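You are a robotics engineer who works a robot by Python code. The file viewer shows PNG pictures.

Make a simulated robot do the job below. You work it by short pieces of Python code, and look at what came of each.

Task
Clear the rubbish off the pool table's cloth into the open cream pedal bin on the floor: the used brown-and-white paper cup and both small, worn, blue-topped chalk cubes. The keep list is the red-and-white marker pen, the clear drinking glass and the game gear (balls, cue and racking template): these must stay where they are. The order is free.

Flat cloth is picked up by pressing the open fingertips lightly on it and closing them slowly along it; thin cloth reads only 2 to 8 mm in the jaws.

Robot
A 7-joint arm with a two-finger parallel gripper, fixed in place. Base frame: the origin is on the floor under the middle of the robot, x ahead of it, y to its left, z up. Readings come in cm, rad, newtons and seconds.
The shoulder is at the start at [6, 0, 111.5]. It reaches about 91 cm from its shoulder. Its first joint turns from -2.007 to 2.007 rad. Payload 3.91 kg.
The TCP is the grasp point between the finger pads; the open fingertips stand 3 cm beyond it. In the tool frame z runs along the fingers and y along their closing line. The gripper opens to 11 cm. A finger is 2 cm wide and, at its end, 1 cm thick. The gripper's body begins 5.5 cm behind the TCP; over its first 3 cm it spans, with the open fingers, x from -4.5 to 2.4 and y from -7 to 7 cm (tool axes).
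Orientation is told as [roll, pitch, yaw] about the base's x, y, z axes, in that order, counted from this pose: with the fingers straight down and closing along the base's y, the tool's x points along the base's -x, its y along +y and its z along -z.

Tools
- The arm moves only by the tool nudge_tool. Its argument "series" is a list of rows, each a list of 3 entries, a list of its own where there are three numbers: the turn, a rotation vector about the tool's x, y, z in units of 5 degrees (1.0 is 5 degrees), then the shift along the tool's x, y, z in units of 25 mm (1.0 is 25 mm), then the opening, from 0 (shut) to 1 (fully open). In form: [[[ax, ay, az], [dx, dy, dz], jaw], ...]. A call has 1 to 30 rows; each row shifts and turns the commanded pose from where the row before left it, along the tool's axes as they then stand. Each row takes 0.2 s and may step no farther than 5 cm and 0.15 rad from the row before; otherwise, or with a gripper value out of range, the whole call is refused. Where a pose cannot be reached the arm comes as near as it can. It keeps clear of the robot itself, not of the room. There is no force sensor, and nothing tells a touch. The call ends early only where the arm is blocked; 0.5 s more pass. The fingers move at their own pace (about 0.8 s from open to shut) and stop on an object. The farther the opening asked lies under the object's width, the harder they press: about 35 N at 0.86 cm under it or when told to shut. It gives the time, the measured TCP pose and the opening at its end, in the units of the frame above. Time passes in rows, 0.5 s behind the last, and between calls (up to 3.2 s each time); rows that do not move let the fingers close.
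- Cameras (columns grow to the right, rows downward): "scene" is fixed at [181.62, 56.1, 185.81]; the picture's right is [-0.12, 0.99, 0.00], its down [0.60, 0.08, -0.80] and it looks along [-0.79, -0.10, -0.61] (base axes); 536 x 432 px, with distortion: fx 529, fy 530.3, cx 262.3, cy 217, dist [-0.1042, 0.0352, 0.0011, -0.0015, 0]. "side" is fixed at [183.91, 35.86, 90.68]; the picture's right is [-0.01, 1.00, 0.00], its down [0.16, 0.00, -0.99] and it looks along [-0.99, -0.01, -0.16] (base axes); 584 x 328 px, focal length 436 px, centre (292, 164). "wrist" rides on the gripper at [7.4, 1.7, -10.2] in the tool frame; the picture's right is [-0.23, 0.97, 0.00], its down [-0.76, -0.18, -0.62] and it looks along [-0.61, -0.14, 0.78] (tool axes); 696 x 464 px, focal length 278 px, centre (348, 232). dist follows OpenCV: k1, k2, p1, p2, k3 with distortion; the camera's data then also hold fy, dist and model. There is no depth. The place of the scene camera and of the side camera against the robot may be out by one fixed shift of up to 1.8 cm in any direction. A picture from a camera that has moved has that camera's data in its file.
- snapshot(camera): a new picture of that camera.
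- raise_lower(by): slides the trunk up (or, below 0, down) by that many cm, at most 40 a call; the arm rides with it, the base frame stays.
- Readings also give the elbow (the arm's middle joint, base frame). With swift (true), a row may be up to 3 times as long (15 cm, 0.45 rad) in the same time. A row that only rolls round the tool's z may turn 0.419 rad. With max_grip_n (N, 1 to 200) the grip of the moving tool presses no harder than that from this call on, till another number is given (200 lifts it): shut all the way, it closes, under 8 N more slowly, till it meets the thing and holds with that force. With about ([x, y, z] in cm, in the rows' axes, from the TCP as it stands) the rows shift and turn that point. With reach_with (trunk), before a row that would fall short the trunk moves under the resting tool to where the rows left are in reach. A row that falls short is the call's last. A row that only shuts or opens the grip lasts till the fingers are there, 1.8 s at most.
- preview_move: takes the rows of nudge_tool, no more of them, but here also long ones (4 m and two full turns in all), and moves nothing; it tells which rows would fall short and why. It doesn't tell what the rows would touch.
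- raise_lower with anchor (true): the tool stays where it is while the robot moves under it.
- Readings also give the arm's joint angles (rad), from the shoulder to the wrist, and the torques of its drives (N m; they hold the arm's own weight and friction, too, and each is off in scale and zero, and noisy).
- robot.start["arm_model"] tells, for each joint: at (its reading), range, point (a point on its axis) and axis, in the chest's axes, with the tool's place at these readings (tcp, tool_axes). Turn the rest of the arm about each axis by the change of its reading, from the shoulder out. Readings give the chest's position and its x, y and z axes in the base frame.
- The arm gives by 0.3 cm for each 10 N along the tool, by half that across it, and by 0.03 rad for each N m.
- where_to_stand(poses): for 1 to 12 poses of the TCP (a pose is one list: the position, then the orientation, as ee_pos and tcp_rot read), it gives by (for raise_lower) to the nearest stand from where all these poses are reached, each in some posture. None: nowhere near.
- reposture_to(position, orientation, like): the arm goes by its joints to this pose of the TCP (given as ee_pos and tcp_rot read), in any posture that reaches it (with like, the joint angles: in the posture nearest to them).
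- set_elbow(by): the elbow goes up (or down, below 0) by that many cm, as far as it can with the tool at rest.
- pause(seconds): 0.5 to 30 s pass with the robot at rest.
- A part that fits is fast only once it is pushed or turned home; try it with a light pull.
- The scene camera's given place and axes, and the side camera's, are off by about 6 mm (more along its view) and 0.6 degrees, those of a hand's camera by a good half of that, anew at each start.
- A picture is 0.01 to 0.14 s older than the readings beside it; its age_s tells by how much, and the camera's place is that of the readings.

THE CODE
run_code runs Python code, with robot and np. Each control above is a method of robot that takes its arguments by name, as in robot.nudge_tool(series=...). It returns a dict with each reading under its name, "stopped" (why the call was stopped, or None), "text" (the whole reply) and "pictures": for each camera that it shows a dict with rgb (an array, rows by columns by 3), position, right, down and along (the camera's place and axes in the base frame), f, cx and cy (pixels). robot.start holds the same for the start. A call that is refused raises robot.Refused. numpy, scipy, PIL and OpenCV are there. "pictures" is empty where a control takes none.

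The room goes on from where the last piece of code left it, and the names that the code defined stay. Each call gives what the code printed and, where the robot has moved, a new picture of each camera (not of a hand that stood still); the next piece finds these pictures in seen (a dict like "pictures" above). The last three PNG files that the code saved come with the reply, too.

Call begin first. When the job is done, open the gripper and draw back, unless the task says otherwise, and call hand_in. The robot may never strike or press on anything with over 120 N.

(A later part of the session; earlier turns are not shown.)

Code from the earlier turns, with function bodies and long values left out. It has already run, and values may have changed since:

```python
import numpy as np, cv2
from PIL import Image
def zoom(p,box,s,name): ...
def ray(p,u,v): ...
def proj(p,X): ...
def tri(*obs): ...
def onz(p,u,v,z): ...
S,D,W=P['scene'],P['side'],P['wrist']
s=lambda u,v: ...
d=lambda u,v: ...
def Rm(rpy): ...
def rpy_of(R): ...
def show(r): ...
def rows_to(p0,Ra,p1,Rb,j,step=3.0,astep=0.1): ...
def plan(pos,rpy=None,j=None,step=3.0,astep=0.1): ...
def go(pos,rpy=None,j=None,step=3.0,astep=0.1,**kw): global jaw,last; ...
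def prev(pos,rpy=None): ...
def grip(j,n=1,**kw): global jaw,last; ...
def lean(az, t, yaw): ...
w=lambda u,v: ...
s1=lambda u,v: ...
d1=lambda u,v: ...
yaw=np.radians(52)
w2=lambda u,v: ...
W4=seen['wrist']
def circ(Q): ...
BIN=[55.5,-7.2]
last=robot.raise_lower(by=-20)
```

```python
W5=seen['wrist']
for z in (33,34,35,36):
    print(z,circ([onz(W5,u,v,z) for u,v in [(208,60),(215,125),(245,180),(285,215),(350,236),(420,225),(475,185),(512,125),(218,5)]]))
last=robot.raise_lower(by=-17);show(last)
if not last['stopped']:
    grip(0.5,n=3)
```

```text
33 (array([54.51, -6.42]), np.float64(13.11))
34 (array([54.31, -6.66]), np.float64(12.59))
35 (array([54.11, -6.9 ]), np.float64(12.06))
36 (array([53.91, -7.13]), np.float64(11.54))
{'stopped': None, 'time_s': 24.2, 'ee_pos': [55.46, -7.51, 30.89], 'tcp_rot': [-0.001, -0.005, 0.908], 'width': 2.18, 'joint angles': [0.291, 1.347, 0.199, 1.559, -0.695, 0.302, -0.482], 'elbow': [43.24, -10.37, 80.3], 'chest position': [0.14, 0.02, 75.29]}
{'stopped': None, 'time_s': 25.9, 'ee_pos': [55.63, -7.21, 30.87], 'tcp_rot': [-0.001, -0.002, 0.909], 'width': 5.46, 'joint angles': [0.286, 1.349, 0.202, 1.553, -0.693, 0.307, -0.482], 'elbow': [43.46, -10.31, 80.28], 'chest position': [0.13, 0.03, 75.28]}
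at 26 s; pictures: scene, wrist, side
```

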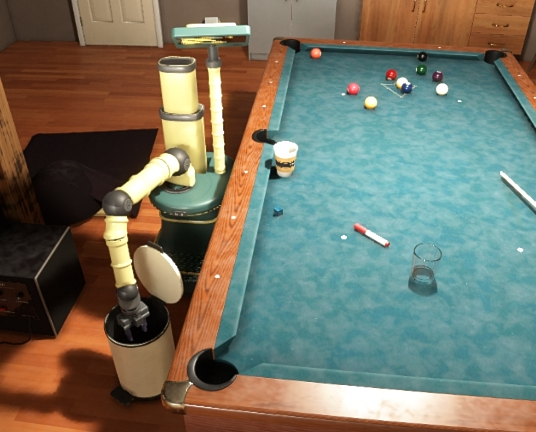

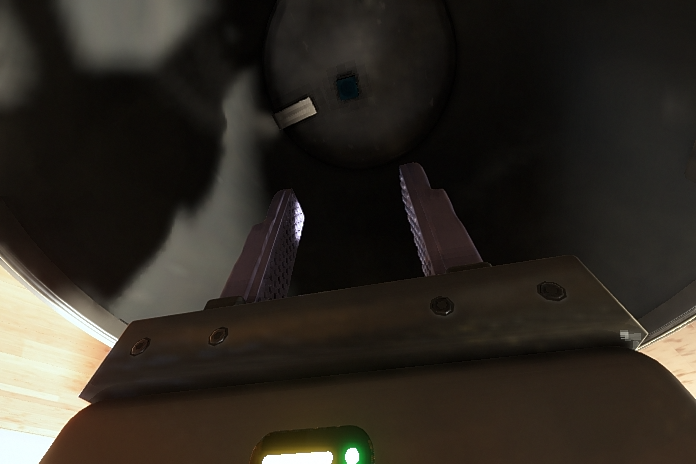

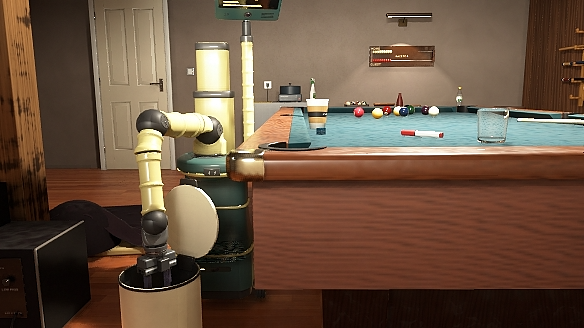

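```python
last=robot.raise_lower(by=37);show(last)
go(BIN+[94],[0,0,yaw])
go([53,25,95],[0,0,yaw])
go([37,44.2,92],[0,0,yaw],j=0.5)
W6=robot.snapshot(camera='wrist')['pictures']['wrist']
c=proj(W6,[37,44.2,78.3]);b6=(int(c[0])-50,int(c[1])-50,int(c[0])+50,int(c[1])+50);print(b6)
zoom(W6,b6,9,'a.png')
```

```text
{'stopped': None, 'time_s': 31.1, 'ee_pos': [55.56, -7.37, 67.95], 'tcp_rot': [-0.002, -0.002, 0.904], 'width': 5.46, 'joint angles': [0.291, 1.34, 0.206, 1.562, -0.7, 0.311, -0.475], 'elbow': [43.02, -10.39, 117.11], 'chest position': [0.11, 0.05, 111.85]}
{'stopped': None, 'time_s': 34.1, 'ee_pos': [55.57, -7.22, 93.99], 'tcp_rot': [0.001, 0.001, 0.91], 'width': 5.46, 'joint angles': [0.452, 0.794, 0.449, 1.787, -0.513, 0.681, -0.623], 'elbow': [33.83, -11.7, 136.55], 'chest position': [0.09, 0.04, 111.83]}
{'stopped': None, 'time_s': 37.2, 'ee_pos': [52.84, 24.96, 94.8], 'tcp_rot': [0.001, 0.001, 0.91], 'width': 5.46, 'joint angles': [-0.202, 0.834, 0.44, 1.655, -0.471, 0.763, -0.047], 'elbow': [36.19, 7.77, 135.69], 'chest position': [0.05, -0.16, 112.01]}
{'stopped': None, 'time_s': 40.0, 'ee_pos': [37.16, 44.25, 91.94], 'tcp_rot': [-0.005, -0.002, 0.908], 'width': 5.46, 'joint angles': [-0.726, 0.888, 0.367, 1.618, -0.445, 0.716, 0.4], 'elbow': [29.45, 22.58, 133.73], 'chest position': [0.04, -0.14, 112.01]}
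(299, 75, 399, 175)
at 40 s; pictures: scene, wrist, side, a.png
```

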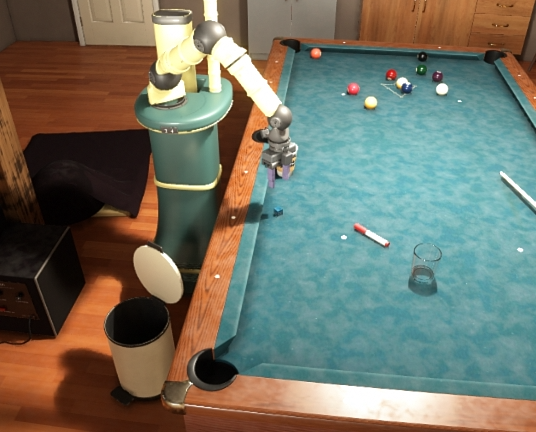

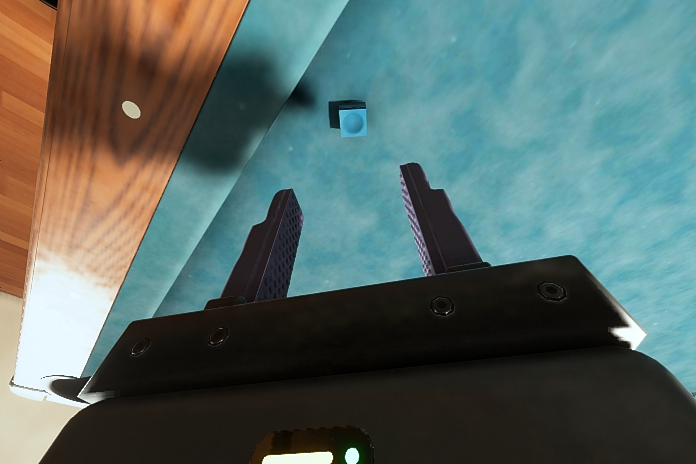

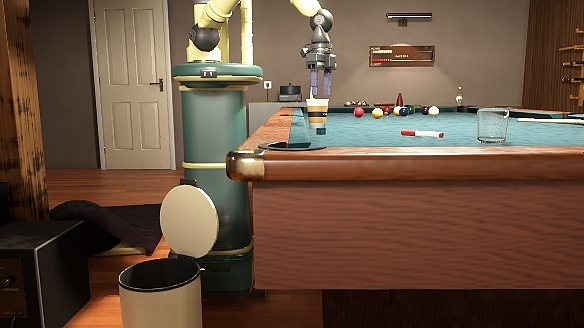

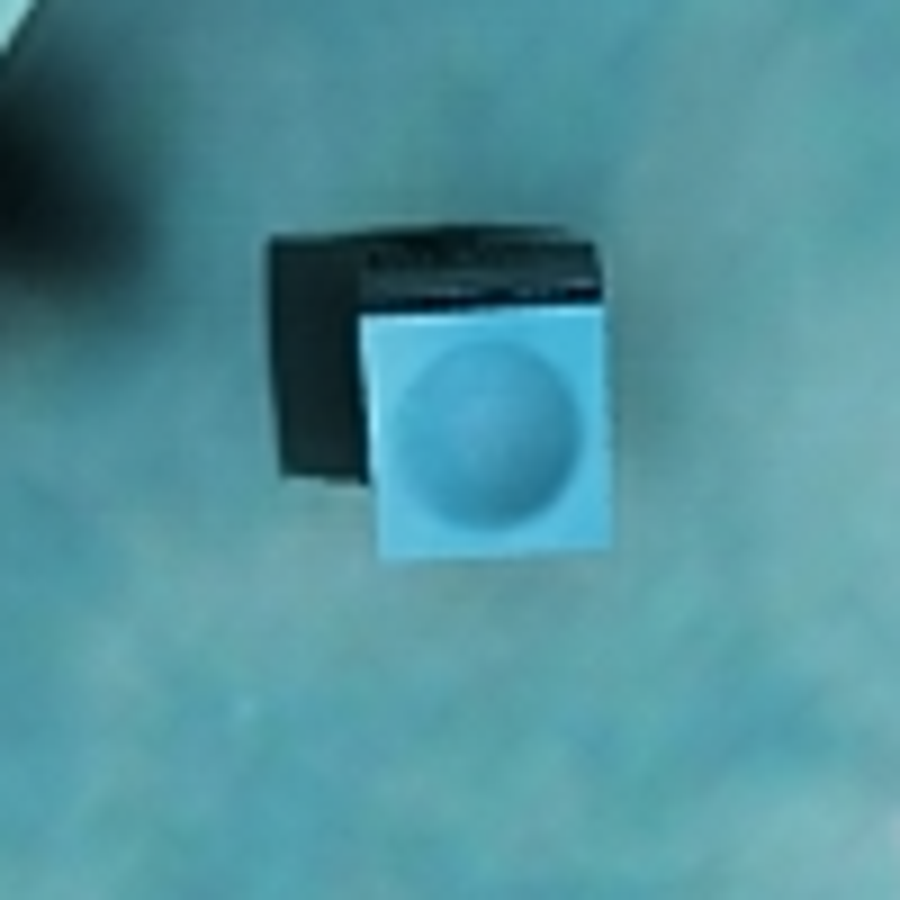

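```python
w6=lambda u,v:(W6,299+u/9-.5,75+v/9-.5)
C=np.array([onz(*w6(u,v),78.3) for u,v in [(360,317),(605,304),(613,549),(380,562)]]);c2=C.mean(0);print(c2)
an=[]
for i in range(4):
    e=C[(i+1)%4]-C[i];a=np.degrees(np.arctan2(e[1],e[0]));an.append(a%90);print(np.linalg.norm(e).round(2),a.round(1))
print('nose',[onz(W6,u,v,79.8) for u,v in [(349,2),(290,97),(155,315)]])
yaw2=np.radians(np.mean(an));print(yaw2)
go([c2[0],c2[1],83],[0,0,yaw2],step=2)
```

```text
[36.65   44.3275 78.3   ]
2.21 132.1
2.21 43.4
2.23 -47.7
2.22 -137.2
nose [array([30.83, 39.18, 79.8 ]), array([37.79, 39.21, 79.8 ]), array([72.94, 39.36, 79.8 ])]
0.743957084566236
{'stopped': None, 'time_s': 42.1, 'ee_pos': [36.58, 44.36, 83.09], 'tcp_rot': [0.001, 0.003, 0.743], 'width': 5.46, 'joint angles': [-0.785, 1.051, 0.283, 1.597, -0.466, 0.564, 0.59], 'elbow': [30.08, 25.92, 127.99], 'chest position': [0.27, -0.01, 112.1]}
at 42 s; pictures: scene, wrist, side
```

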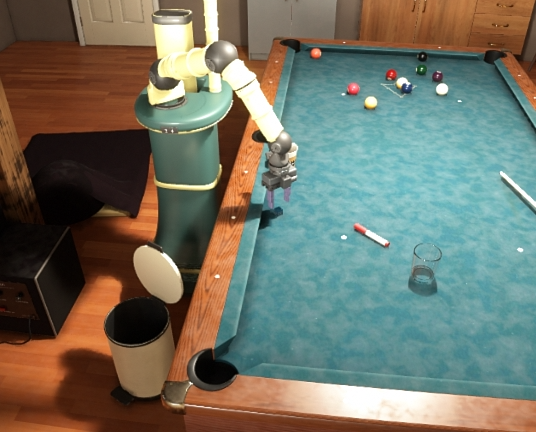

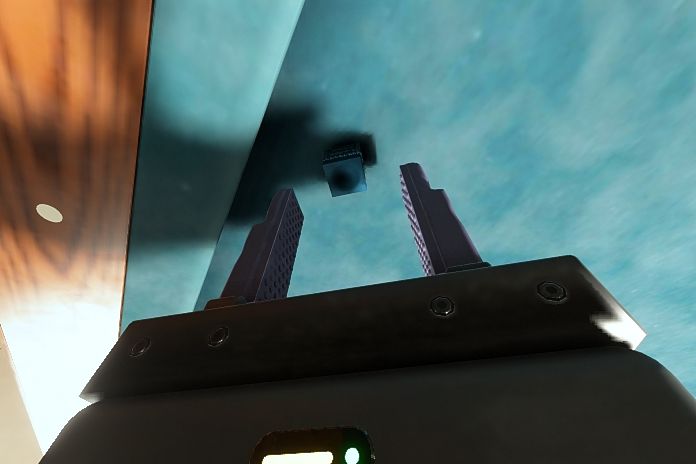

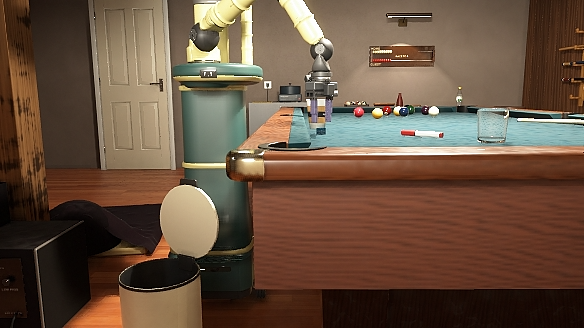

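```python
c=onz(seen['wrist'],344.5,177,78.3);print(c)
grip(0.42)
go([c[0],c[1],79.5],[0,0,yaw2],step=1.2)
grip(0,max_grip_n=15)
go([c[0],c[1],92],[0,0,yaw2],step=2)
```

```text
[36.77 44.27 78.3 ]
{'stopped': None, 'time_s': 43.4, 'ee_pos': [36.65, 44.2, 82.98], 'tcp_rot': [0.002, 0.002, 0.741], 'width': 4.57, 'joint angles': [-0.784, 1.052, 0.283, 1.595, -0.466, 0.564, 0.588], 'elbow': [30.69, 25.89, 128.18], 'chest position': [0.05, -0.05, 112.0]}
{'stopped': None, 'time_s': 44.4, 'ee_pos': [36.83, 44.34, 79.55], 'tcp_rot': [0.002, 0.002, 0.741], 'width': 4.57, 'joint angles': [-0.798, 1.126, 0.258, 1.559, -0.476, 0.524, 0.592], 'elbow': [30.62, 27.17, 125.63], 'chest position': [0.06, -0.05, 112.0]}
{'stopped': None, 'time_s': 46.2, 'ee_pos': [36.82, 44.35, 79.57], 'tcp_rot': [-0.001, 0.0, 0.744], 'width': 2.18, 'joint angles': [-0.803, 1.126, 0.255, 1.559, -0.478, 0.52, 0.592], 'elbow': [30.79, 26.97, 125.53], 'chest position': [0.02, -0.04, 112.01]}
{'stopped': None, 'time_s': 48.0, 'ee_pos': [36.72, 44.43, 92.05], 'tcp_rot': [-0.001, 0.002, 0.744], 'width': 2.18, 'joint angles': [-0.754, 0.883, 0.333, 1.618, -0.401, 0.71, 0.536], 'elbow': [28.53, 22.96, 133.91], 'chest position': [0.04, -0.02, 112.0]}
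at 48 s; pictures: scene, wrist, side
```

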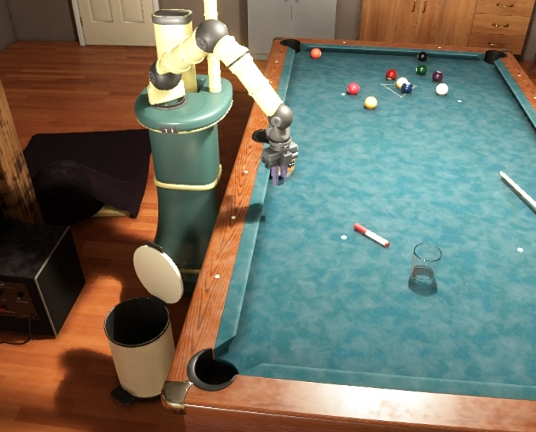

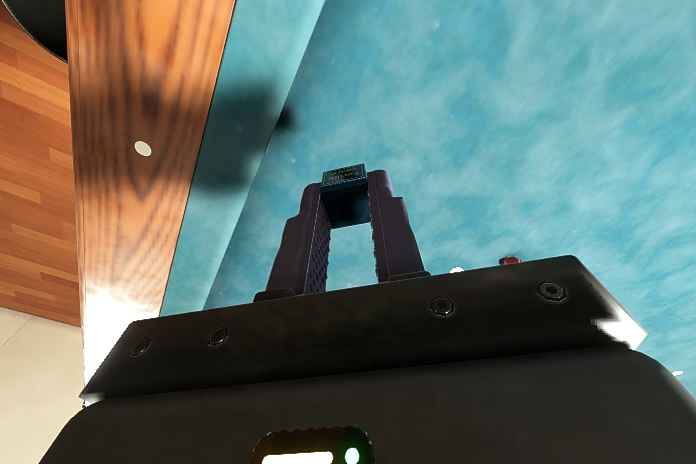

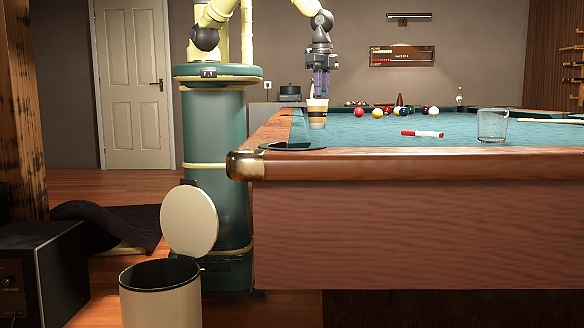

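```python
go([53,25,93],[0,0,yaw])
B2=[56.8,-5.3]
go(B2+[90],[0,0,yaw])
go(B2+[68],[0,0,yaw])
if not last['stopped'] and last['width']>1.8:
    last=robot.raise_lower(by=-36);show(last)
```

```text
{'stopped': None, 'time_s': 50.3, 'ee_pos': [52.89, 25.0, 92.82], 'tcp_rot': [0.004, -0.001, 0.908], 'width': 2.18, 'joint angles': [-0.209, 0.869, 0.424, 1.656, -0.489, 0.724, -0.033], 'elbow': [37.03, 8.05, 134.62], 'chest position': [-0.0, -0.01, 112.01]}
{'stopped': None, 'time_s': 53.1, 'ee_pos': [56.97, -5.41, 90.22], 'tcp_rot': [0.004, -0.001, 0.908], 'width': 2.18, 'joint angles': [0.394, 0.89, 0.428, 1.737, -0.564, 0.642, -0.553], 'elbow': [36.44, -11.01, 134.02], 'chest position': [0.03, -0.03, 111.98]}
{'stopped': None, 'time_s': 55.7, 'ee_pos': [56.89, -5.36, 67.97], 'tcp_rot': [-0.007, 0.001, 0.905], 'width': 2.18, 'joint angles': [0.258, 1.356, 0.229, 1.517, -0.716, 0.351, -0.431], 'elbow': [43.84, -9.04, 116.57], 'chest position': [0.03, -0.04, 111.95]}
{'stopped': None, 'time_s': 60.6, 'ee_pos': [56.93, -5.4, 32.12], 'tcp_rot': [-0.007, 0.001, 0.905], 'width': 2.18, 'joint angles': [0.26, 1.36, 0.23, 1.515, -0.724, 0.351, -0.426], 'elbow': [43.85, -9.06, 80.82], 'chest position': [0.05, -0.03, 76.21]}
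at 61 s; pictures: scene, wrist, side
```

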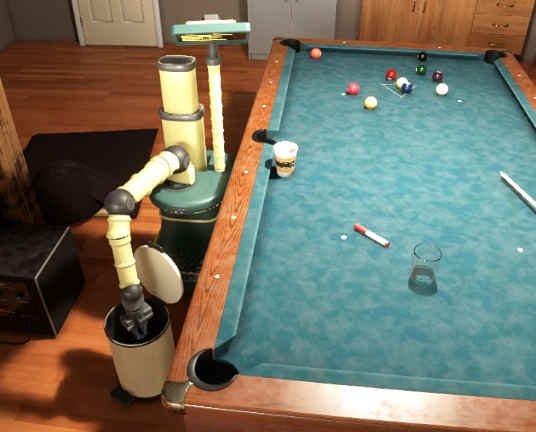

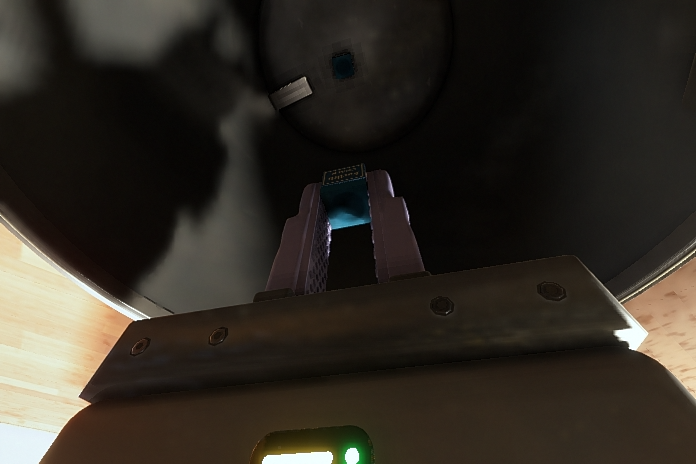

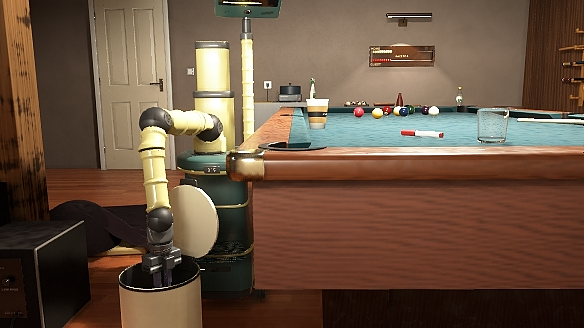

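```python
grip(0.5,n=3)
Wb=robot.snapshot(camera='wrist')['pictures']['wrist']
Wb2=dict(Wb);Wb2['rgb']=(255*(np.asarray(Wb['rgb'])/255.)**0.5)
zoom(Wb2,(250,0,470,170),4,'a.png')
last=robot.raise_lower(by=36);show(last)
go(B2+[98],[0,0,yaw])
go([50,28,100],[0,0,yaw])
go([33,43,101],[0,0,1.2],j=1.0)
prev([11,46,101],[0,0,1.57])
go([11,46,101],[0,0,1.57])
```

```text
{'stopped': None, 'time_s': 61.8, 'ee_pos': [56.87, -5.23, 31.95], 'tcp_rot': [-0.007, 0.001, 0.905], 'width': 5.49, 'joint angles': [0.262, 1.363, 0.232, 1.51, -0.723, 0.353, -0.426], 'elbow': [43.66, -9.17, 80.73], 'chest position': [0.0, -0.03, 76.22]}
{'stopped': None, 'time_s': 67.3, 'ee_pos': [56.97, -5.38, 67.94], 'tcp_rot': [-0.007, 0.001, 0.905], 'width': 5.49, 'joint angles': [0.262, 1.351, 0.234, 1.518, -0.721, 0.356, -0.428], 'elbow': [43.6, -9.35, 116.61], 'chest position': [0.02, -0.1, 111.71]}
{'stopped': None, 'time_s': 69.9, 'ee_pos': [56.81, -5.31, 98.01], 'tcp_rot': [0.003, 0.001, 0.906], 'width': 5.49, 'joint angles': [0.445, 0.749, 0.508, 1.724, -0.478, 0.798, -0.618], 'elbow': [32.73, -10.85, 137.84], 'chest position': [0.04, -0.11, 111.71]}
{'stopped': None, 'time_s': 72.7, 'ee_pos': [49.97, 28.15, 99.91], 'tcp_rot': [0.003, 0.001, 0.906], 'width': 5.49, 'joint angles': [-0.236, 0.737, 0.506, 1.674, -0.445, 0.848, 0.023], 'elbow': [33.57, 8.17, 138.46], 'chest position': [-0.02, -0.02, 111.96]}
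{'stopped': None, 'time_s': 74.8, 'ee_pos': [32.89, 42.71, 101.07], 'tcp_rot': [-0.006, 0.002, 1.201], 'width': 11.01, 'joint angles': [-0.623, 0.703, 0.578, 1.731, -0.496, 0.855, 0.223], 'elbow': [27.14, 17.77, 139.51], 'chest position': [0.03, 0.01, 111.98]}
every row is in reach
{'stopped': None, 'time_s': 77.0, 'ee_pos': [11.05, 45.91, 101.05], 'tcp_rot': [0.003, -0.004, 1.568], 'width': 11.01, 'joint angles': [-0.981, 0.644, 0.668, 1.908, -0.557, 0.778, 0.389], 'elbow': [18.23, 22.62, 141.52], 'chest position': [0.09, 0.07, 112.11]}
at 77 s; pictures: scene, wrist, side, a.png
```

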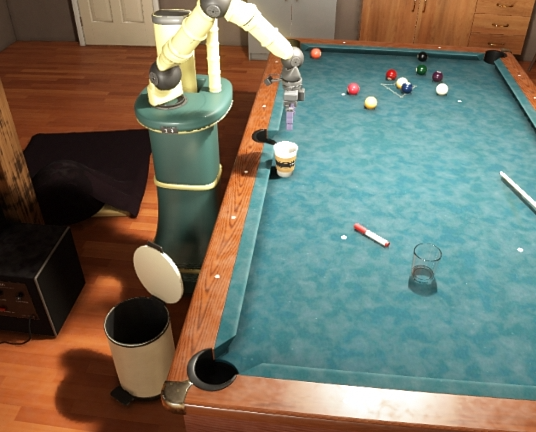

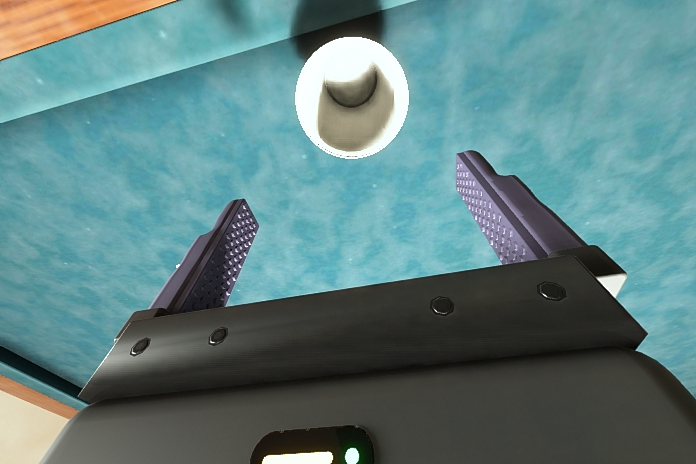

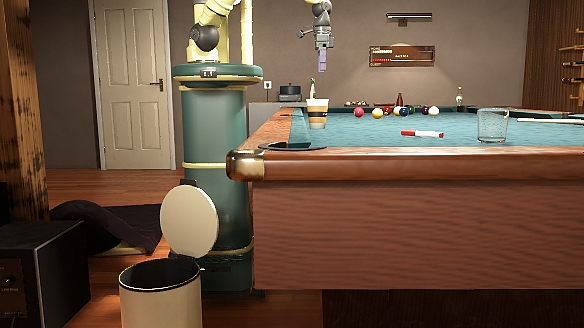

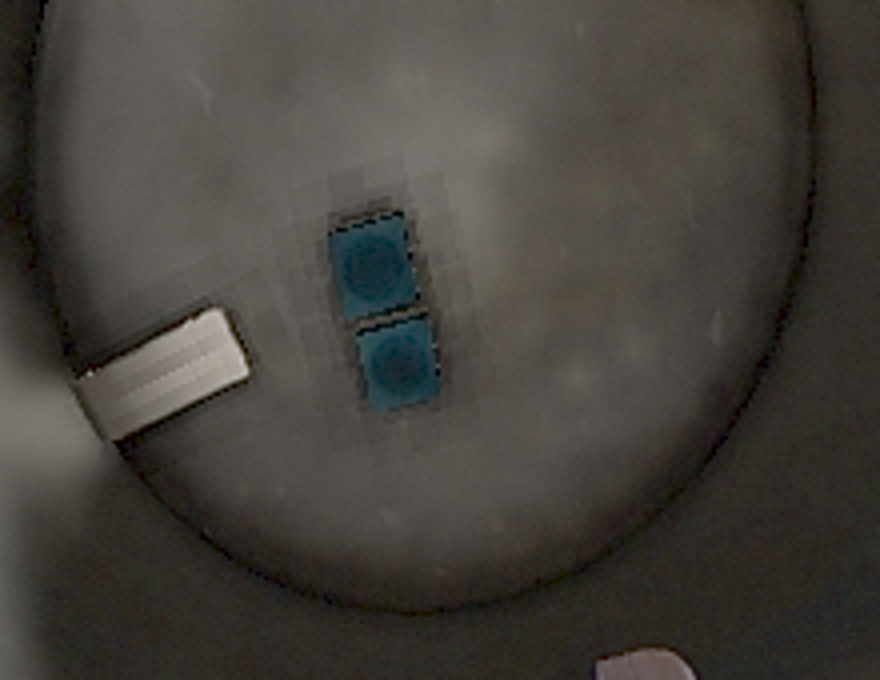

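```python
W7=seen['wrist']
im=np.asarray(W7['rgb']).astype(np.uint8)
m=((im[:,:,0]>200)&(im[:,:,1]>200)).astype(np.uint8);m[:,:285]=0;m[:,420:]=0;m[170:]=0
cs,_=cv2.findContours(m,cv2.RETR_EXTERNAL,cv2.CHAIN_APPROX_NONE);k=cv2.convexHull(max(cs,key=cv2.contourArea))[:,0]
for z in (86.5,87.3,88): print(z,circ([onz(W7,u,v,z) for u,v in k]))
zoom(W7,(280,25,425,170),6,'a.png')
zoom(seen['side'],(290,50,350,140),10,'b.png')
```

```text
86.5 (array([10.47, 44.7 ]), np.float64(4.69))
87.3 (array([10.43, 44.5 ]), np.float64(4.54))
88 (array([10.4 , 44.33]), np.float64(4.41))
at 77 s; pictures: a.png, b.png
```

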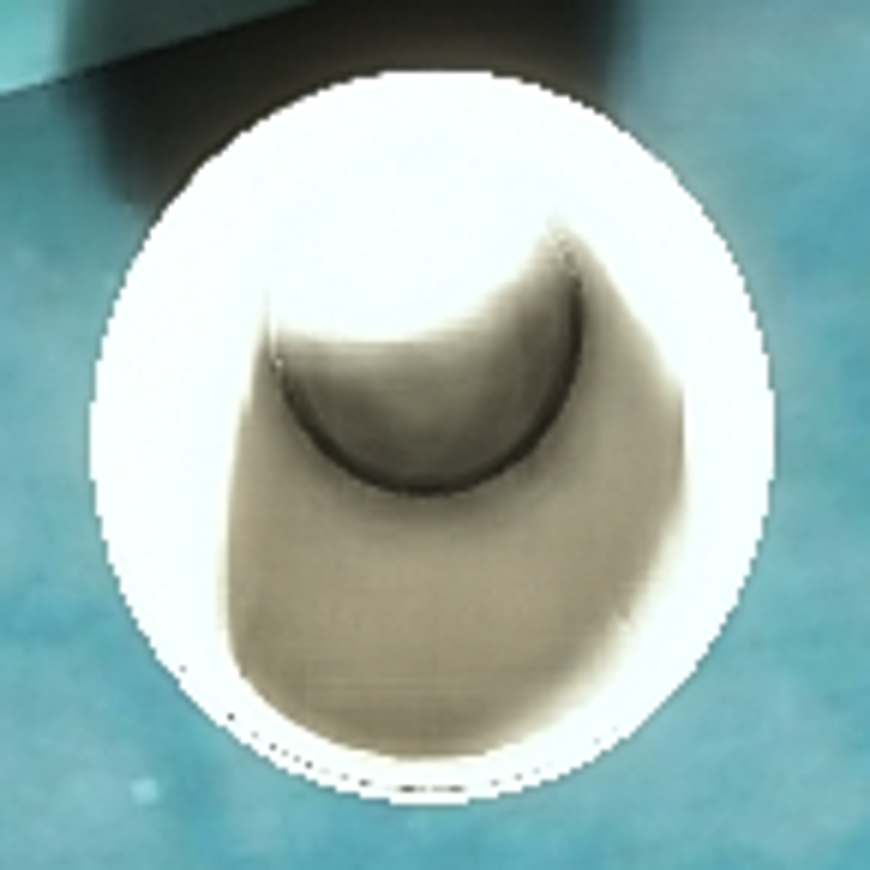

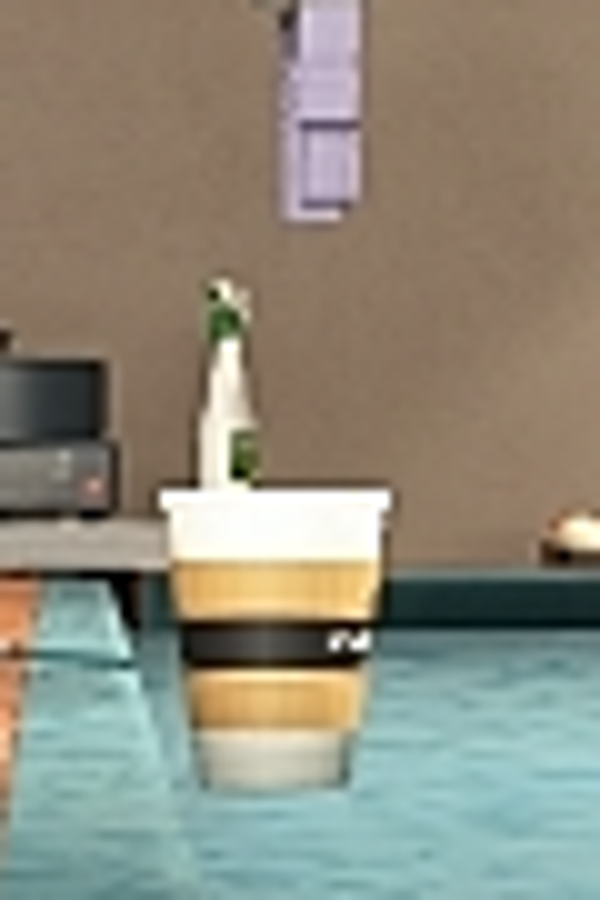

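```python
go([10.45,44.4,91.5],[0,0,1.57],step=2)
W8=robot.snapshot(camera='wrist')['pictures']['wrist']
im=np.asarray(W8['rgb']).astype(np.uint8)
for a in np.linspace(0,2*np.pi,40):
    q=proj(W8,[10.45+4.5*np.cos(a),44.4+4.5*np.sin(a),87.3]);cv2.circle(im:=np.ascontiguousarray(im),(int(round(q[0])),int(round(q[1]))),1,(255,0,0),-1)
Image.fromarray(im).crop((200,50,520,300)).resize((1280,1000)).save('a.png')
```

```text
{'stopped': None, 'time_s': 78.4, 'ee_pos': [10.39, 44.31, 91.45], 'tcp_rot': [0.002, -0.001, 1.578], 'width': 11.01, 'joint angles': [-1.087, 0.789, 0.52, 2.002, -0.744, 0.545, 0.559], 'elbow': [18.15, 27.11, 137.12], 'chest position': [0.07, 0.11, 112.11]}
at 78 s; pictures: scene, wrist, side, a.png
```

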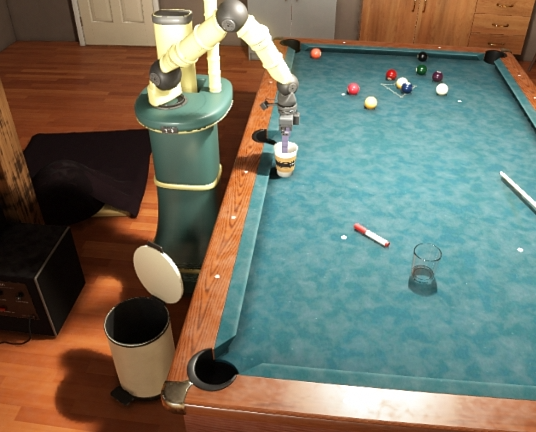

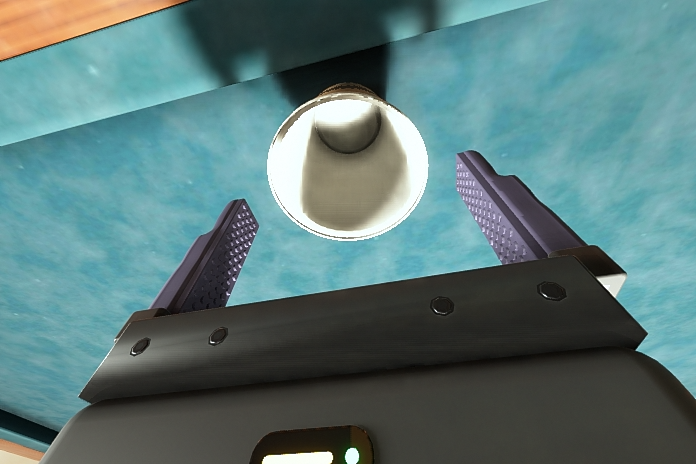

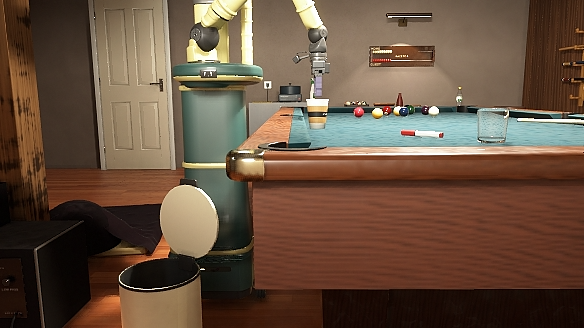

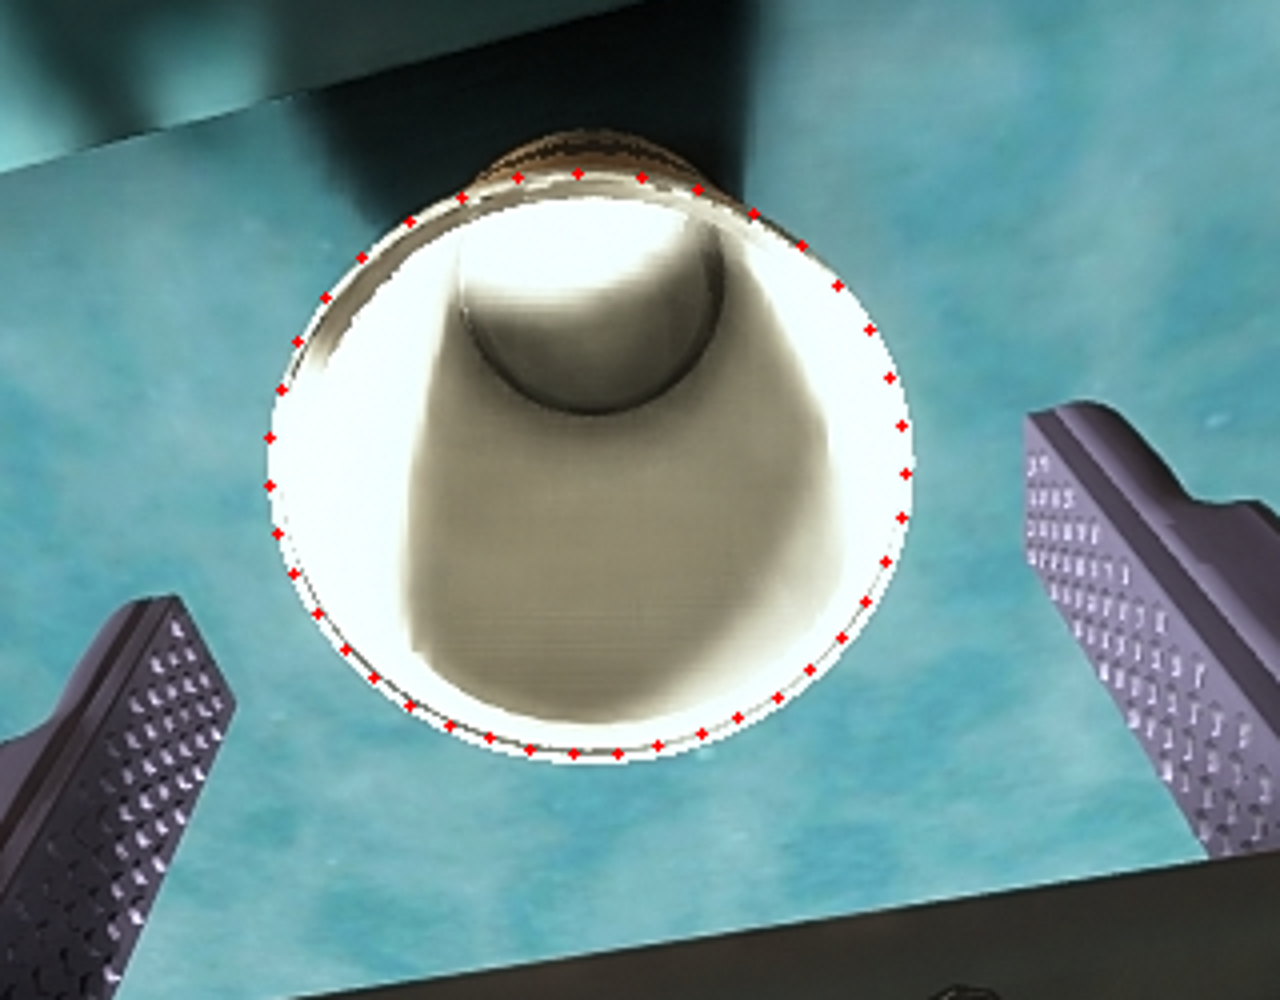

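```python
go([10.45,44.35,86.0],[0,0,1.57],step=1.0)
grip(0,n=2,max_grip_n=7)
```

```text
{'stopped': None, 'time_s': 80.0, 'ee_pos': [10.21, 44.52, 86.06], 'tcp_rot': [-0.001, 0.004, 1.573], 'width': 11.01, 'joint angles': [-1.168, 0.894, 0.41, 1.983, -0.815, 0.442, 0.628], 'elbow': [17.28, 30.27, 133.9], 'chest position': [-0.11, -0.03, 111.98]}
{'stopped': None, 'time_s': 81.9, 'ee_pos': [10.33, 44.43, 86.02], 'tcp_rot': [-0.006, 0.004, 1.566], 'width': 8.61, 'joint angles': [-1.175, 0.89, 0.4, 1.984, -0.815, 0.438, 0.639], 'elbow': [17.43, 30.63, 133.95], 'chest position': [-0.03, -0.03, 112.08]}
at 82 s; pictures: scene, wrist, side
```

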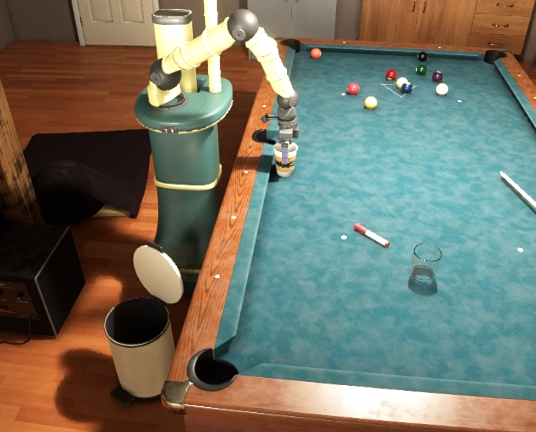

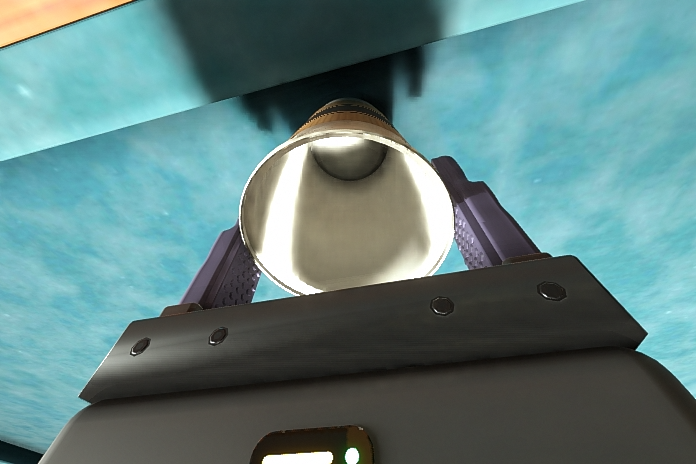

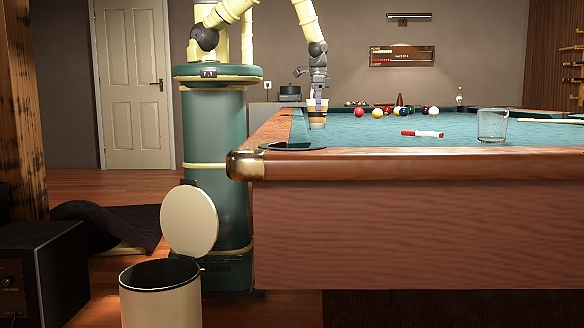

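```python
go([10.4,44.6,99],[0,0,1.57],step=1.5)
```

```text
{'stopped': None, 'time_s': 84.2, 'ee_pos': [10.52, 44.7, 98.91], 'tcp_rot': [0.003, 0.0, 1.569], 'width': 7.91, 'joint angles': [-1.005, 0.656, 0.637, 1.965, -0.588, 0.712, 0.433], 'elbow': [18.01, 23.03, 141.09], 'chest position': [-0.03, -0.02, 112.07]}
at 84 s; pictures: scene, wrist, side
```

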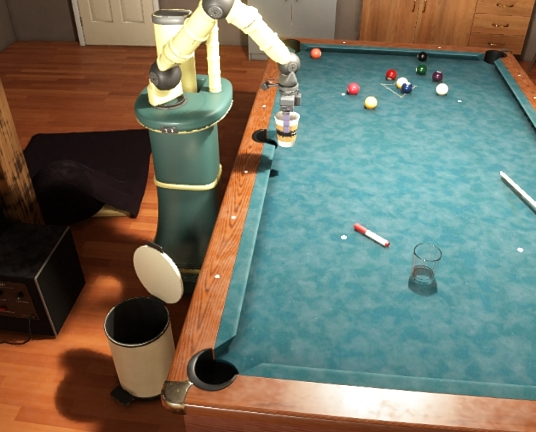

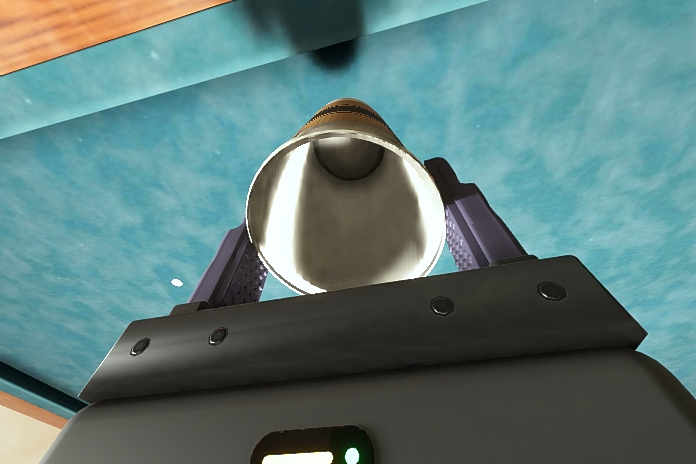

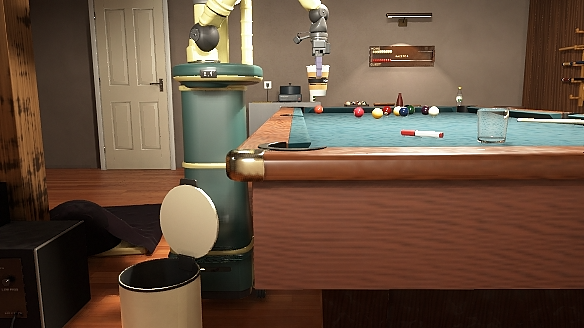

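```python
go([33,43,99],[0,0,1.2],step=2.2)
if last['width']>6: go([50,28,98],[0,0,yaw],step=2.2)
if last['width']>6: go(BIN+[96],[0,0,yaw],step=2.2)
if last['width']>6: go(BIN+[68],[0,0,yaw],step=2.2)
```

```text
{'stopped': None, 'time_s': 86.9, 'ee_pos': [33.06, 43.0, 98.84], 'tcp_rot': [-0.002, 0.0, 1.205], 'width': 7.91, 'joint angles': [-0.637, 0.742, 0.555, 1.735, -0.515, 0.812, 0.236], 'elbow': [28.0, 18.38, 138.68], 'chest position': [-0.05, -0.02, 112.07]}
{'stopped': None, 'time_s': 89.5, 'ee_pos': [50.02, 27.93, 98.11], 'tcp_rot': [0.005, -0.003, 0.908], 'width': 7.91, 'joint angles': [-0.232, 0.771, 0.506, 1.684, -0.475, 0.813, 0.042], 'elbow': [34.31, 8.38, 137.78], 'chest position': [-0.03, -0.04, 112.07]}
{'stopped': None, 'time_s': 93.3, 'ee_pos': [55.43, -7.13, 95.91], 'tcp_rot': [0.0, 0.004, 0.91], 'width': 7.91, 'joint angles': [0.496, 0.768, 0.511, 1.787, -0.538, 0.731, -0.602], 'elbow': [32.63, -12.27, 137.46], 'chest position': [-0.0, 0.05, 112.03]}
{'stopped': None, 'time_s': 96.3, 'ee_pos': [55.58, -7.36, 68.19], 'tcp_rot': [-0.005, 0.0, 0.901], 'width': 7.91, 'joint angles': [0.302, 1.339, 0.223, 1.567, -0.756, 0.321, -0.422], 'elbow': [43.24, -10.59, 116.95], 'chest position': [-0.02, -0.13, 111.88]}
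at 96 s; pictures: scene, wrist, side
```

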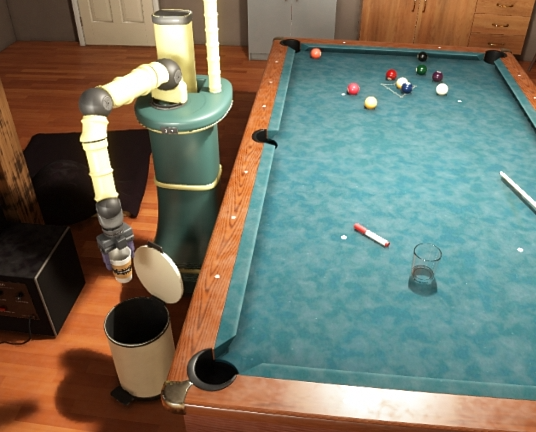

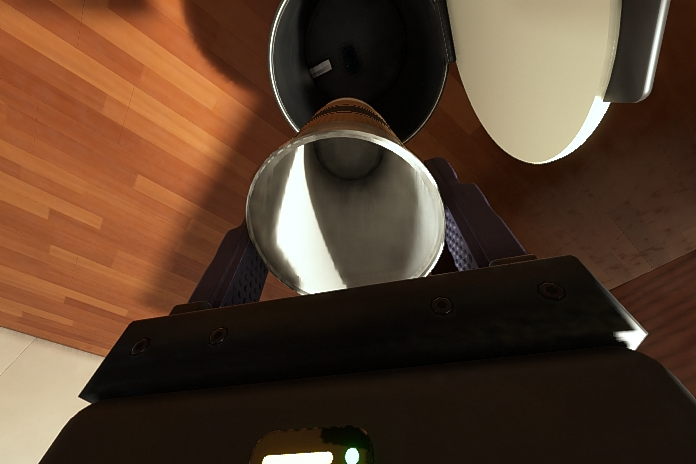

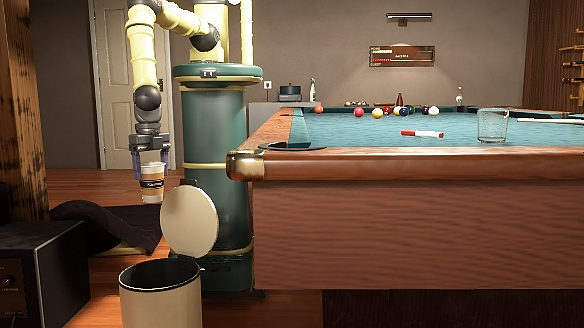

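```python
last=robot.raise_lower(by=-37.5);show(last)
if not last['stopped']:
    grip(1.0,n=4)
```

```text
{'stopped': None, 'time_s': 101.5, 'ee_pos': [55.55, -7.3, 30.59], 'tcp_rot': [-0.005, 0.0, 0.901], 'width': 7.91, 'joint angles': [0.302, 1.34, 0.225, 1.567, -0.761, 0.321, -0.417], 'elbow': [43.04, -10.75, 79.79], 'chest position': [0.01, 0.16, 74.56]}
{'stopped': None, 'time_s': 102.7, 'ee_pos': [55.56, -7.3, 30.6], 'tcp_rot': [-0.005, 0.0, 0.901], 'width': 11.0, 'joint angles': [0.302, 1.34, 0.225, 1.566, -0.761, 0.321, -0.417], 'elbow': [43.08, -10.76, 79.79], 'chest position': [-0.0, 0.16, 74.61]}
at 103 s; pictures: scene, wrist, side
```

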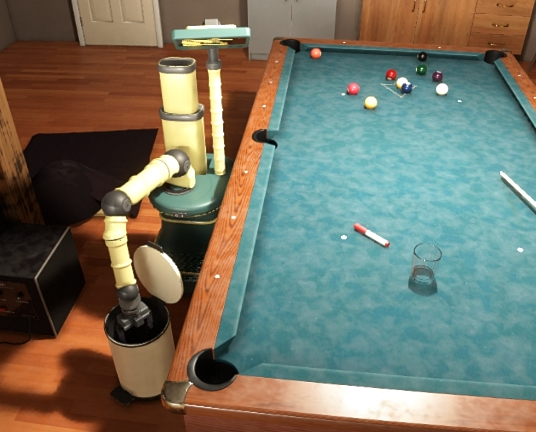

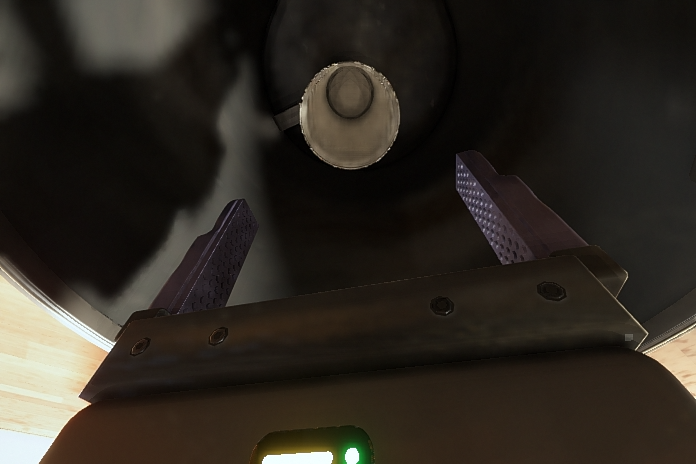

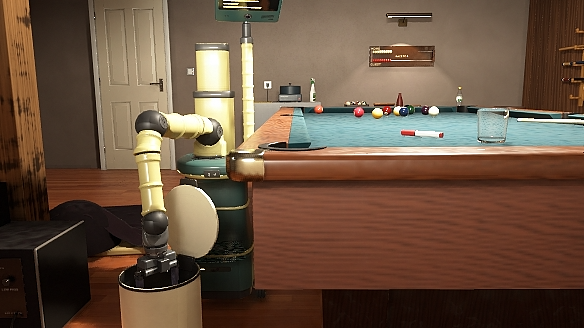

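```python
last=robot.raise_lower(by=37.5);show(last)
Wc=robot.snapshot(camera='wrist')['pictures']['wrist']
Wc2=dict(Wc);Wc2['rgb']=(255*(np.asarray(Wc['rgb'])/255.)**0.55)
zoom(Wc2,(260,0,470,170),5,'a.png')
go([56,-7,100],[0,0,0.5])
Sf=robot.snapshot(camera='scene')['pictures']['scene']
A=np.asarray(S['rgb']).astype(float);B=np.asarray(Sf['rgb']).astype(float)
Image.fromarray(np.clip(np.abs(A-B)*3,0,255).astype(np.uint8)).resize((1072,864)).save('b.png')
zoom(Sf,(200,30,536,400),3,'c.png')
```

```text
{'stopped': None, 'time_s': 108.2, 'ee_pos': [55.54, -7.27, 68.22], 'tcp_rot': [-0.004, -0.002, 0.902], 'width': 11.0, 'joint angles': [0.304, 1.335, 0.227, 1.569, -0.761, 0.325, -0.417], 'elbow': [43.4, -10.52, 117.34], 'chest position': [0.04, -0.13, 111.67]}
{'stopped': None, 'time_s': 111.0, 'ee_pos': [55.85, -7.09, 99.89], 'tcp_rot': [0.002, 0.0, 0.501], 'width': 11.0, 'joint angles': [0.436, 0.684, 0.433, 1.744, -0.375, 0.796, -0.326], 'elbow': [31.39, -10.0, 139.65], 'chest position': [0.09, -0.14, 111.67]}
at 111 s; pictures: scene, wrist, side, a.png, b.png, c.png
```

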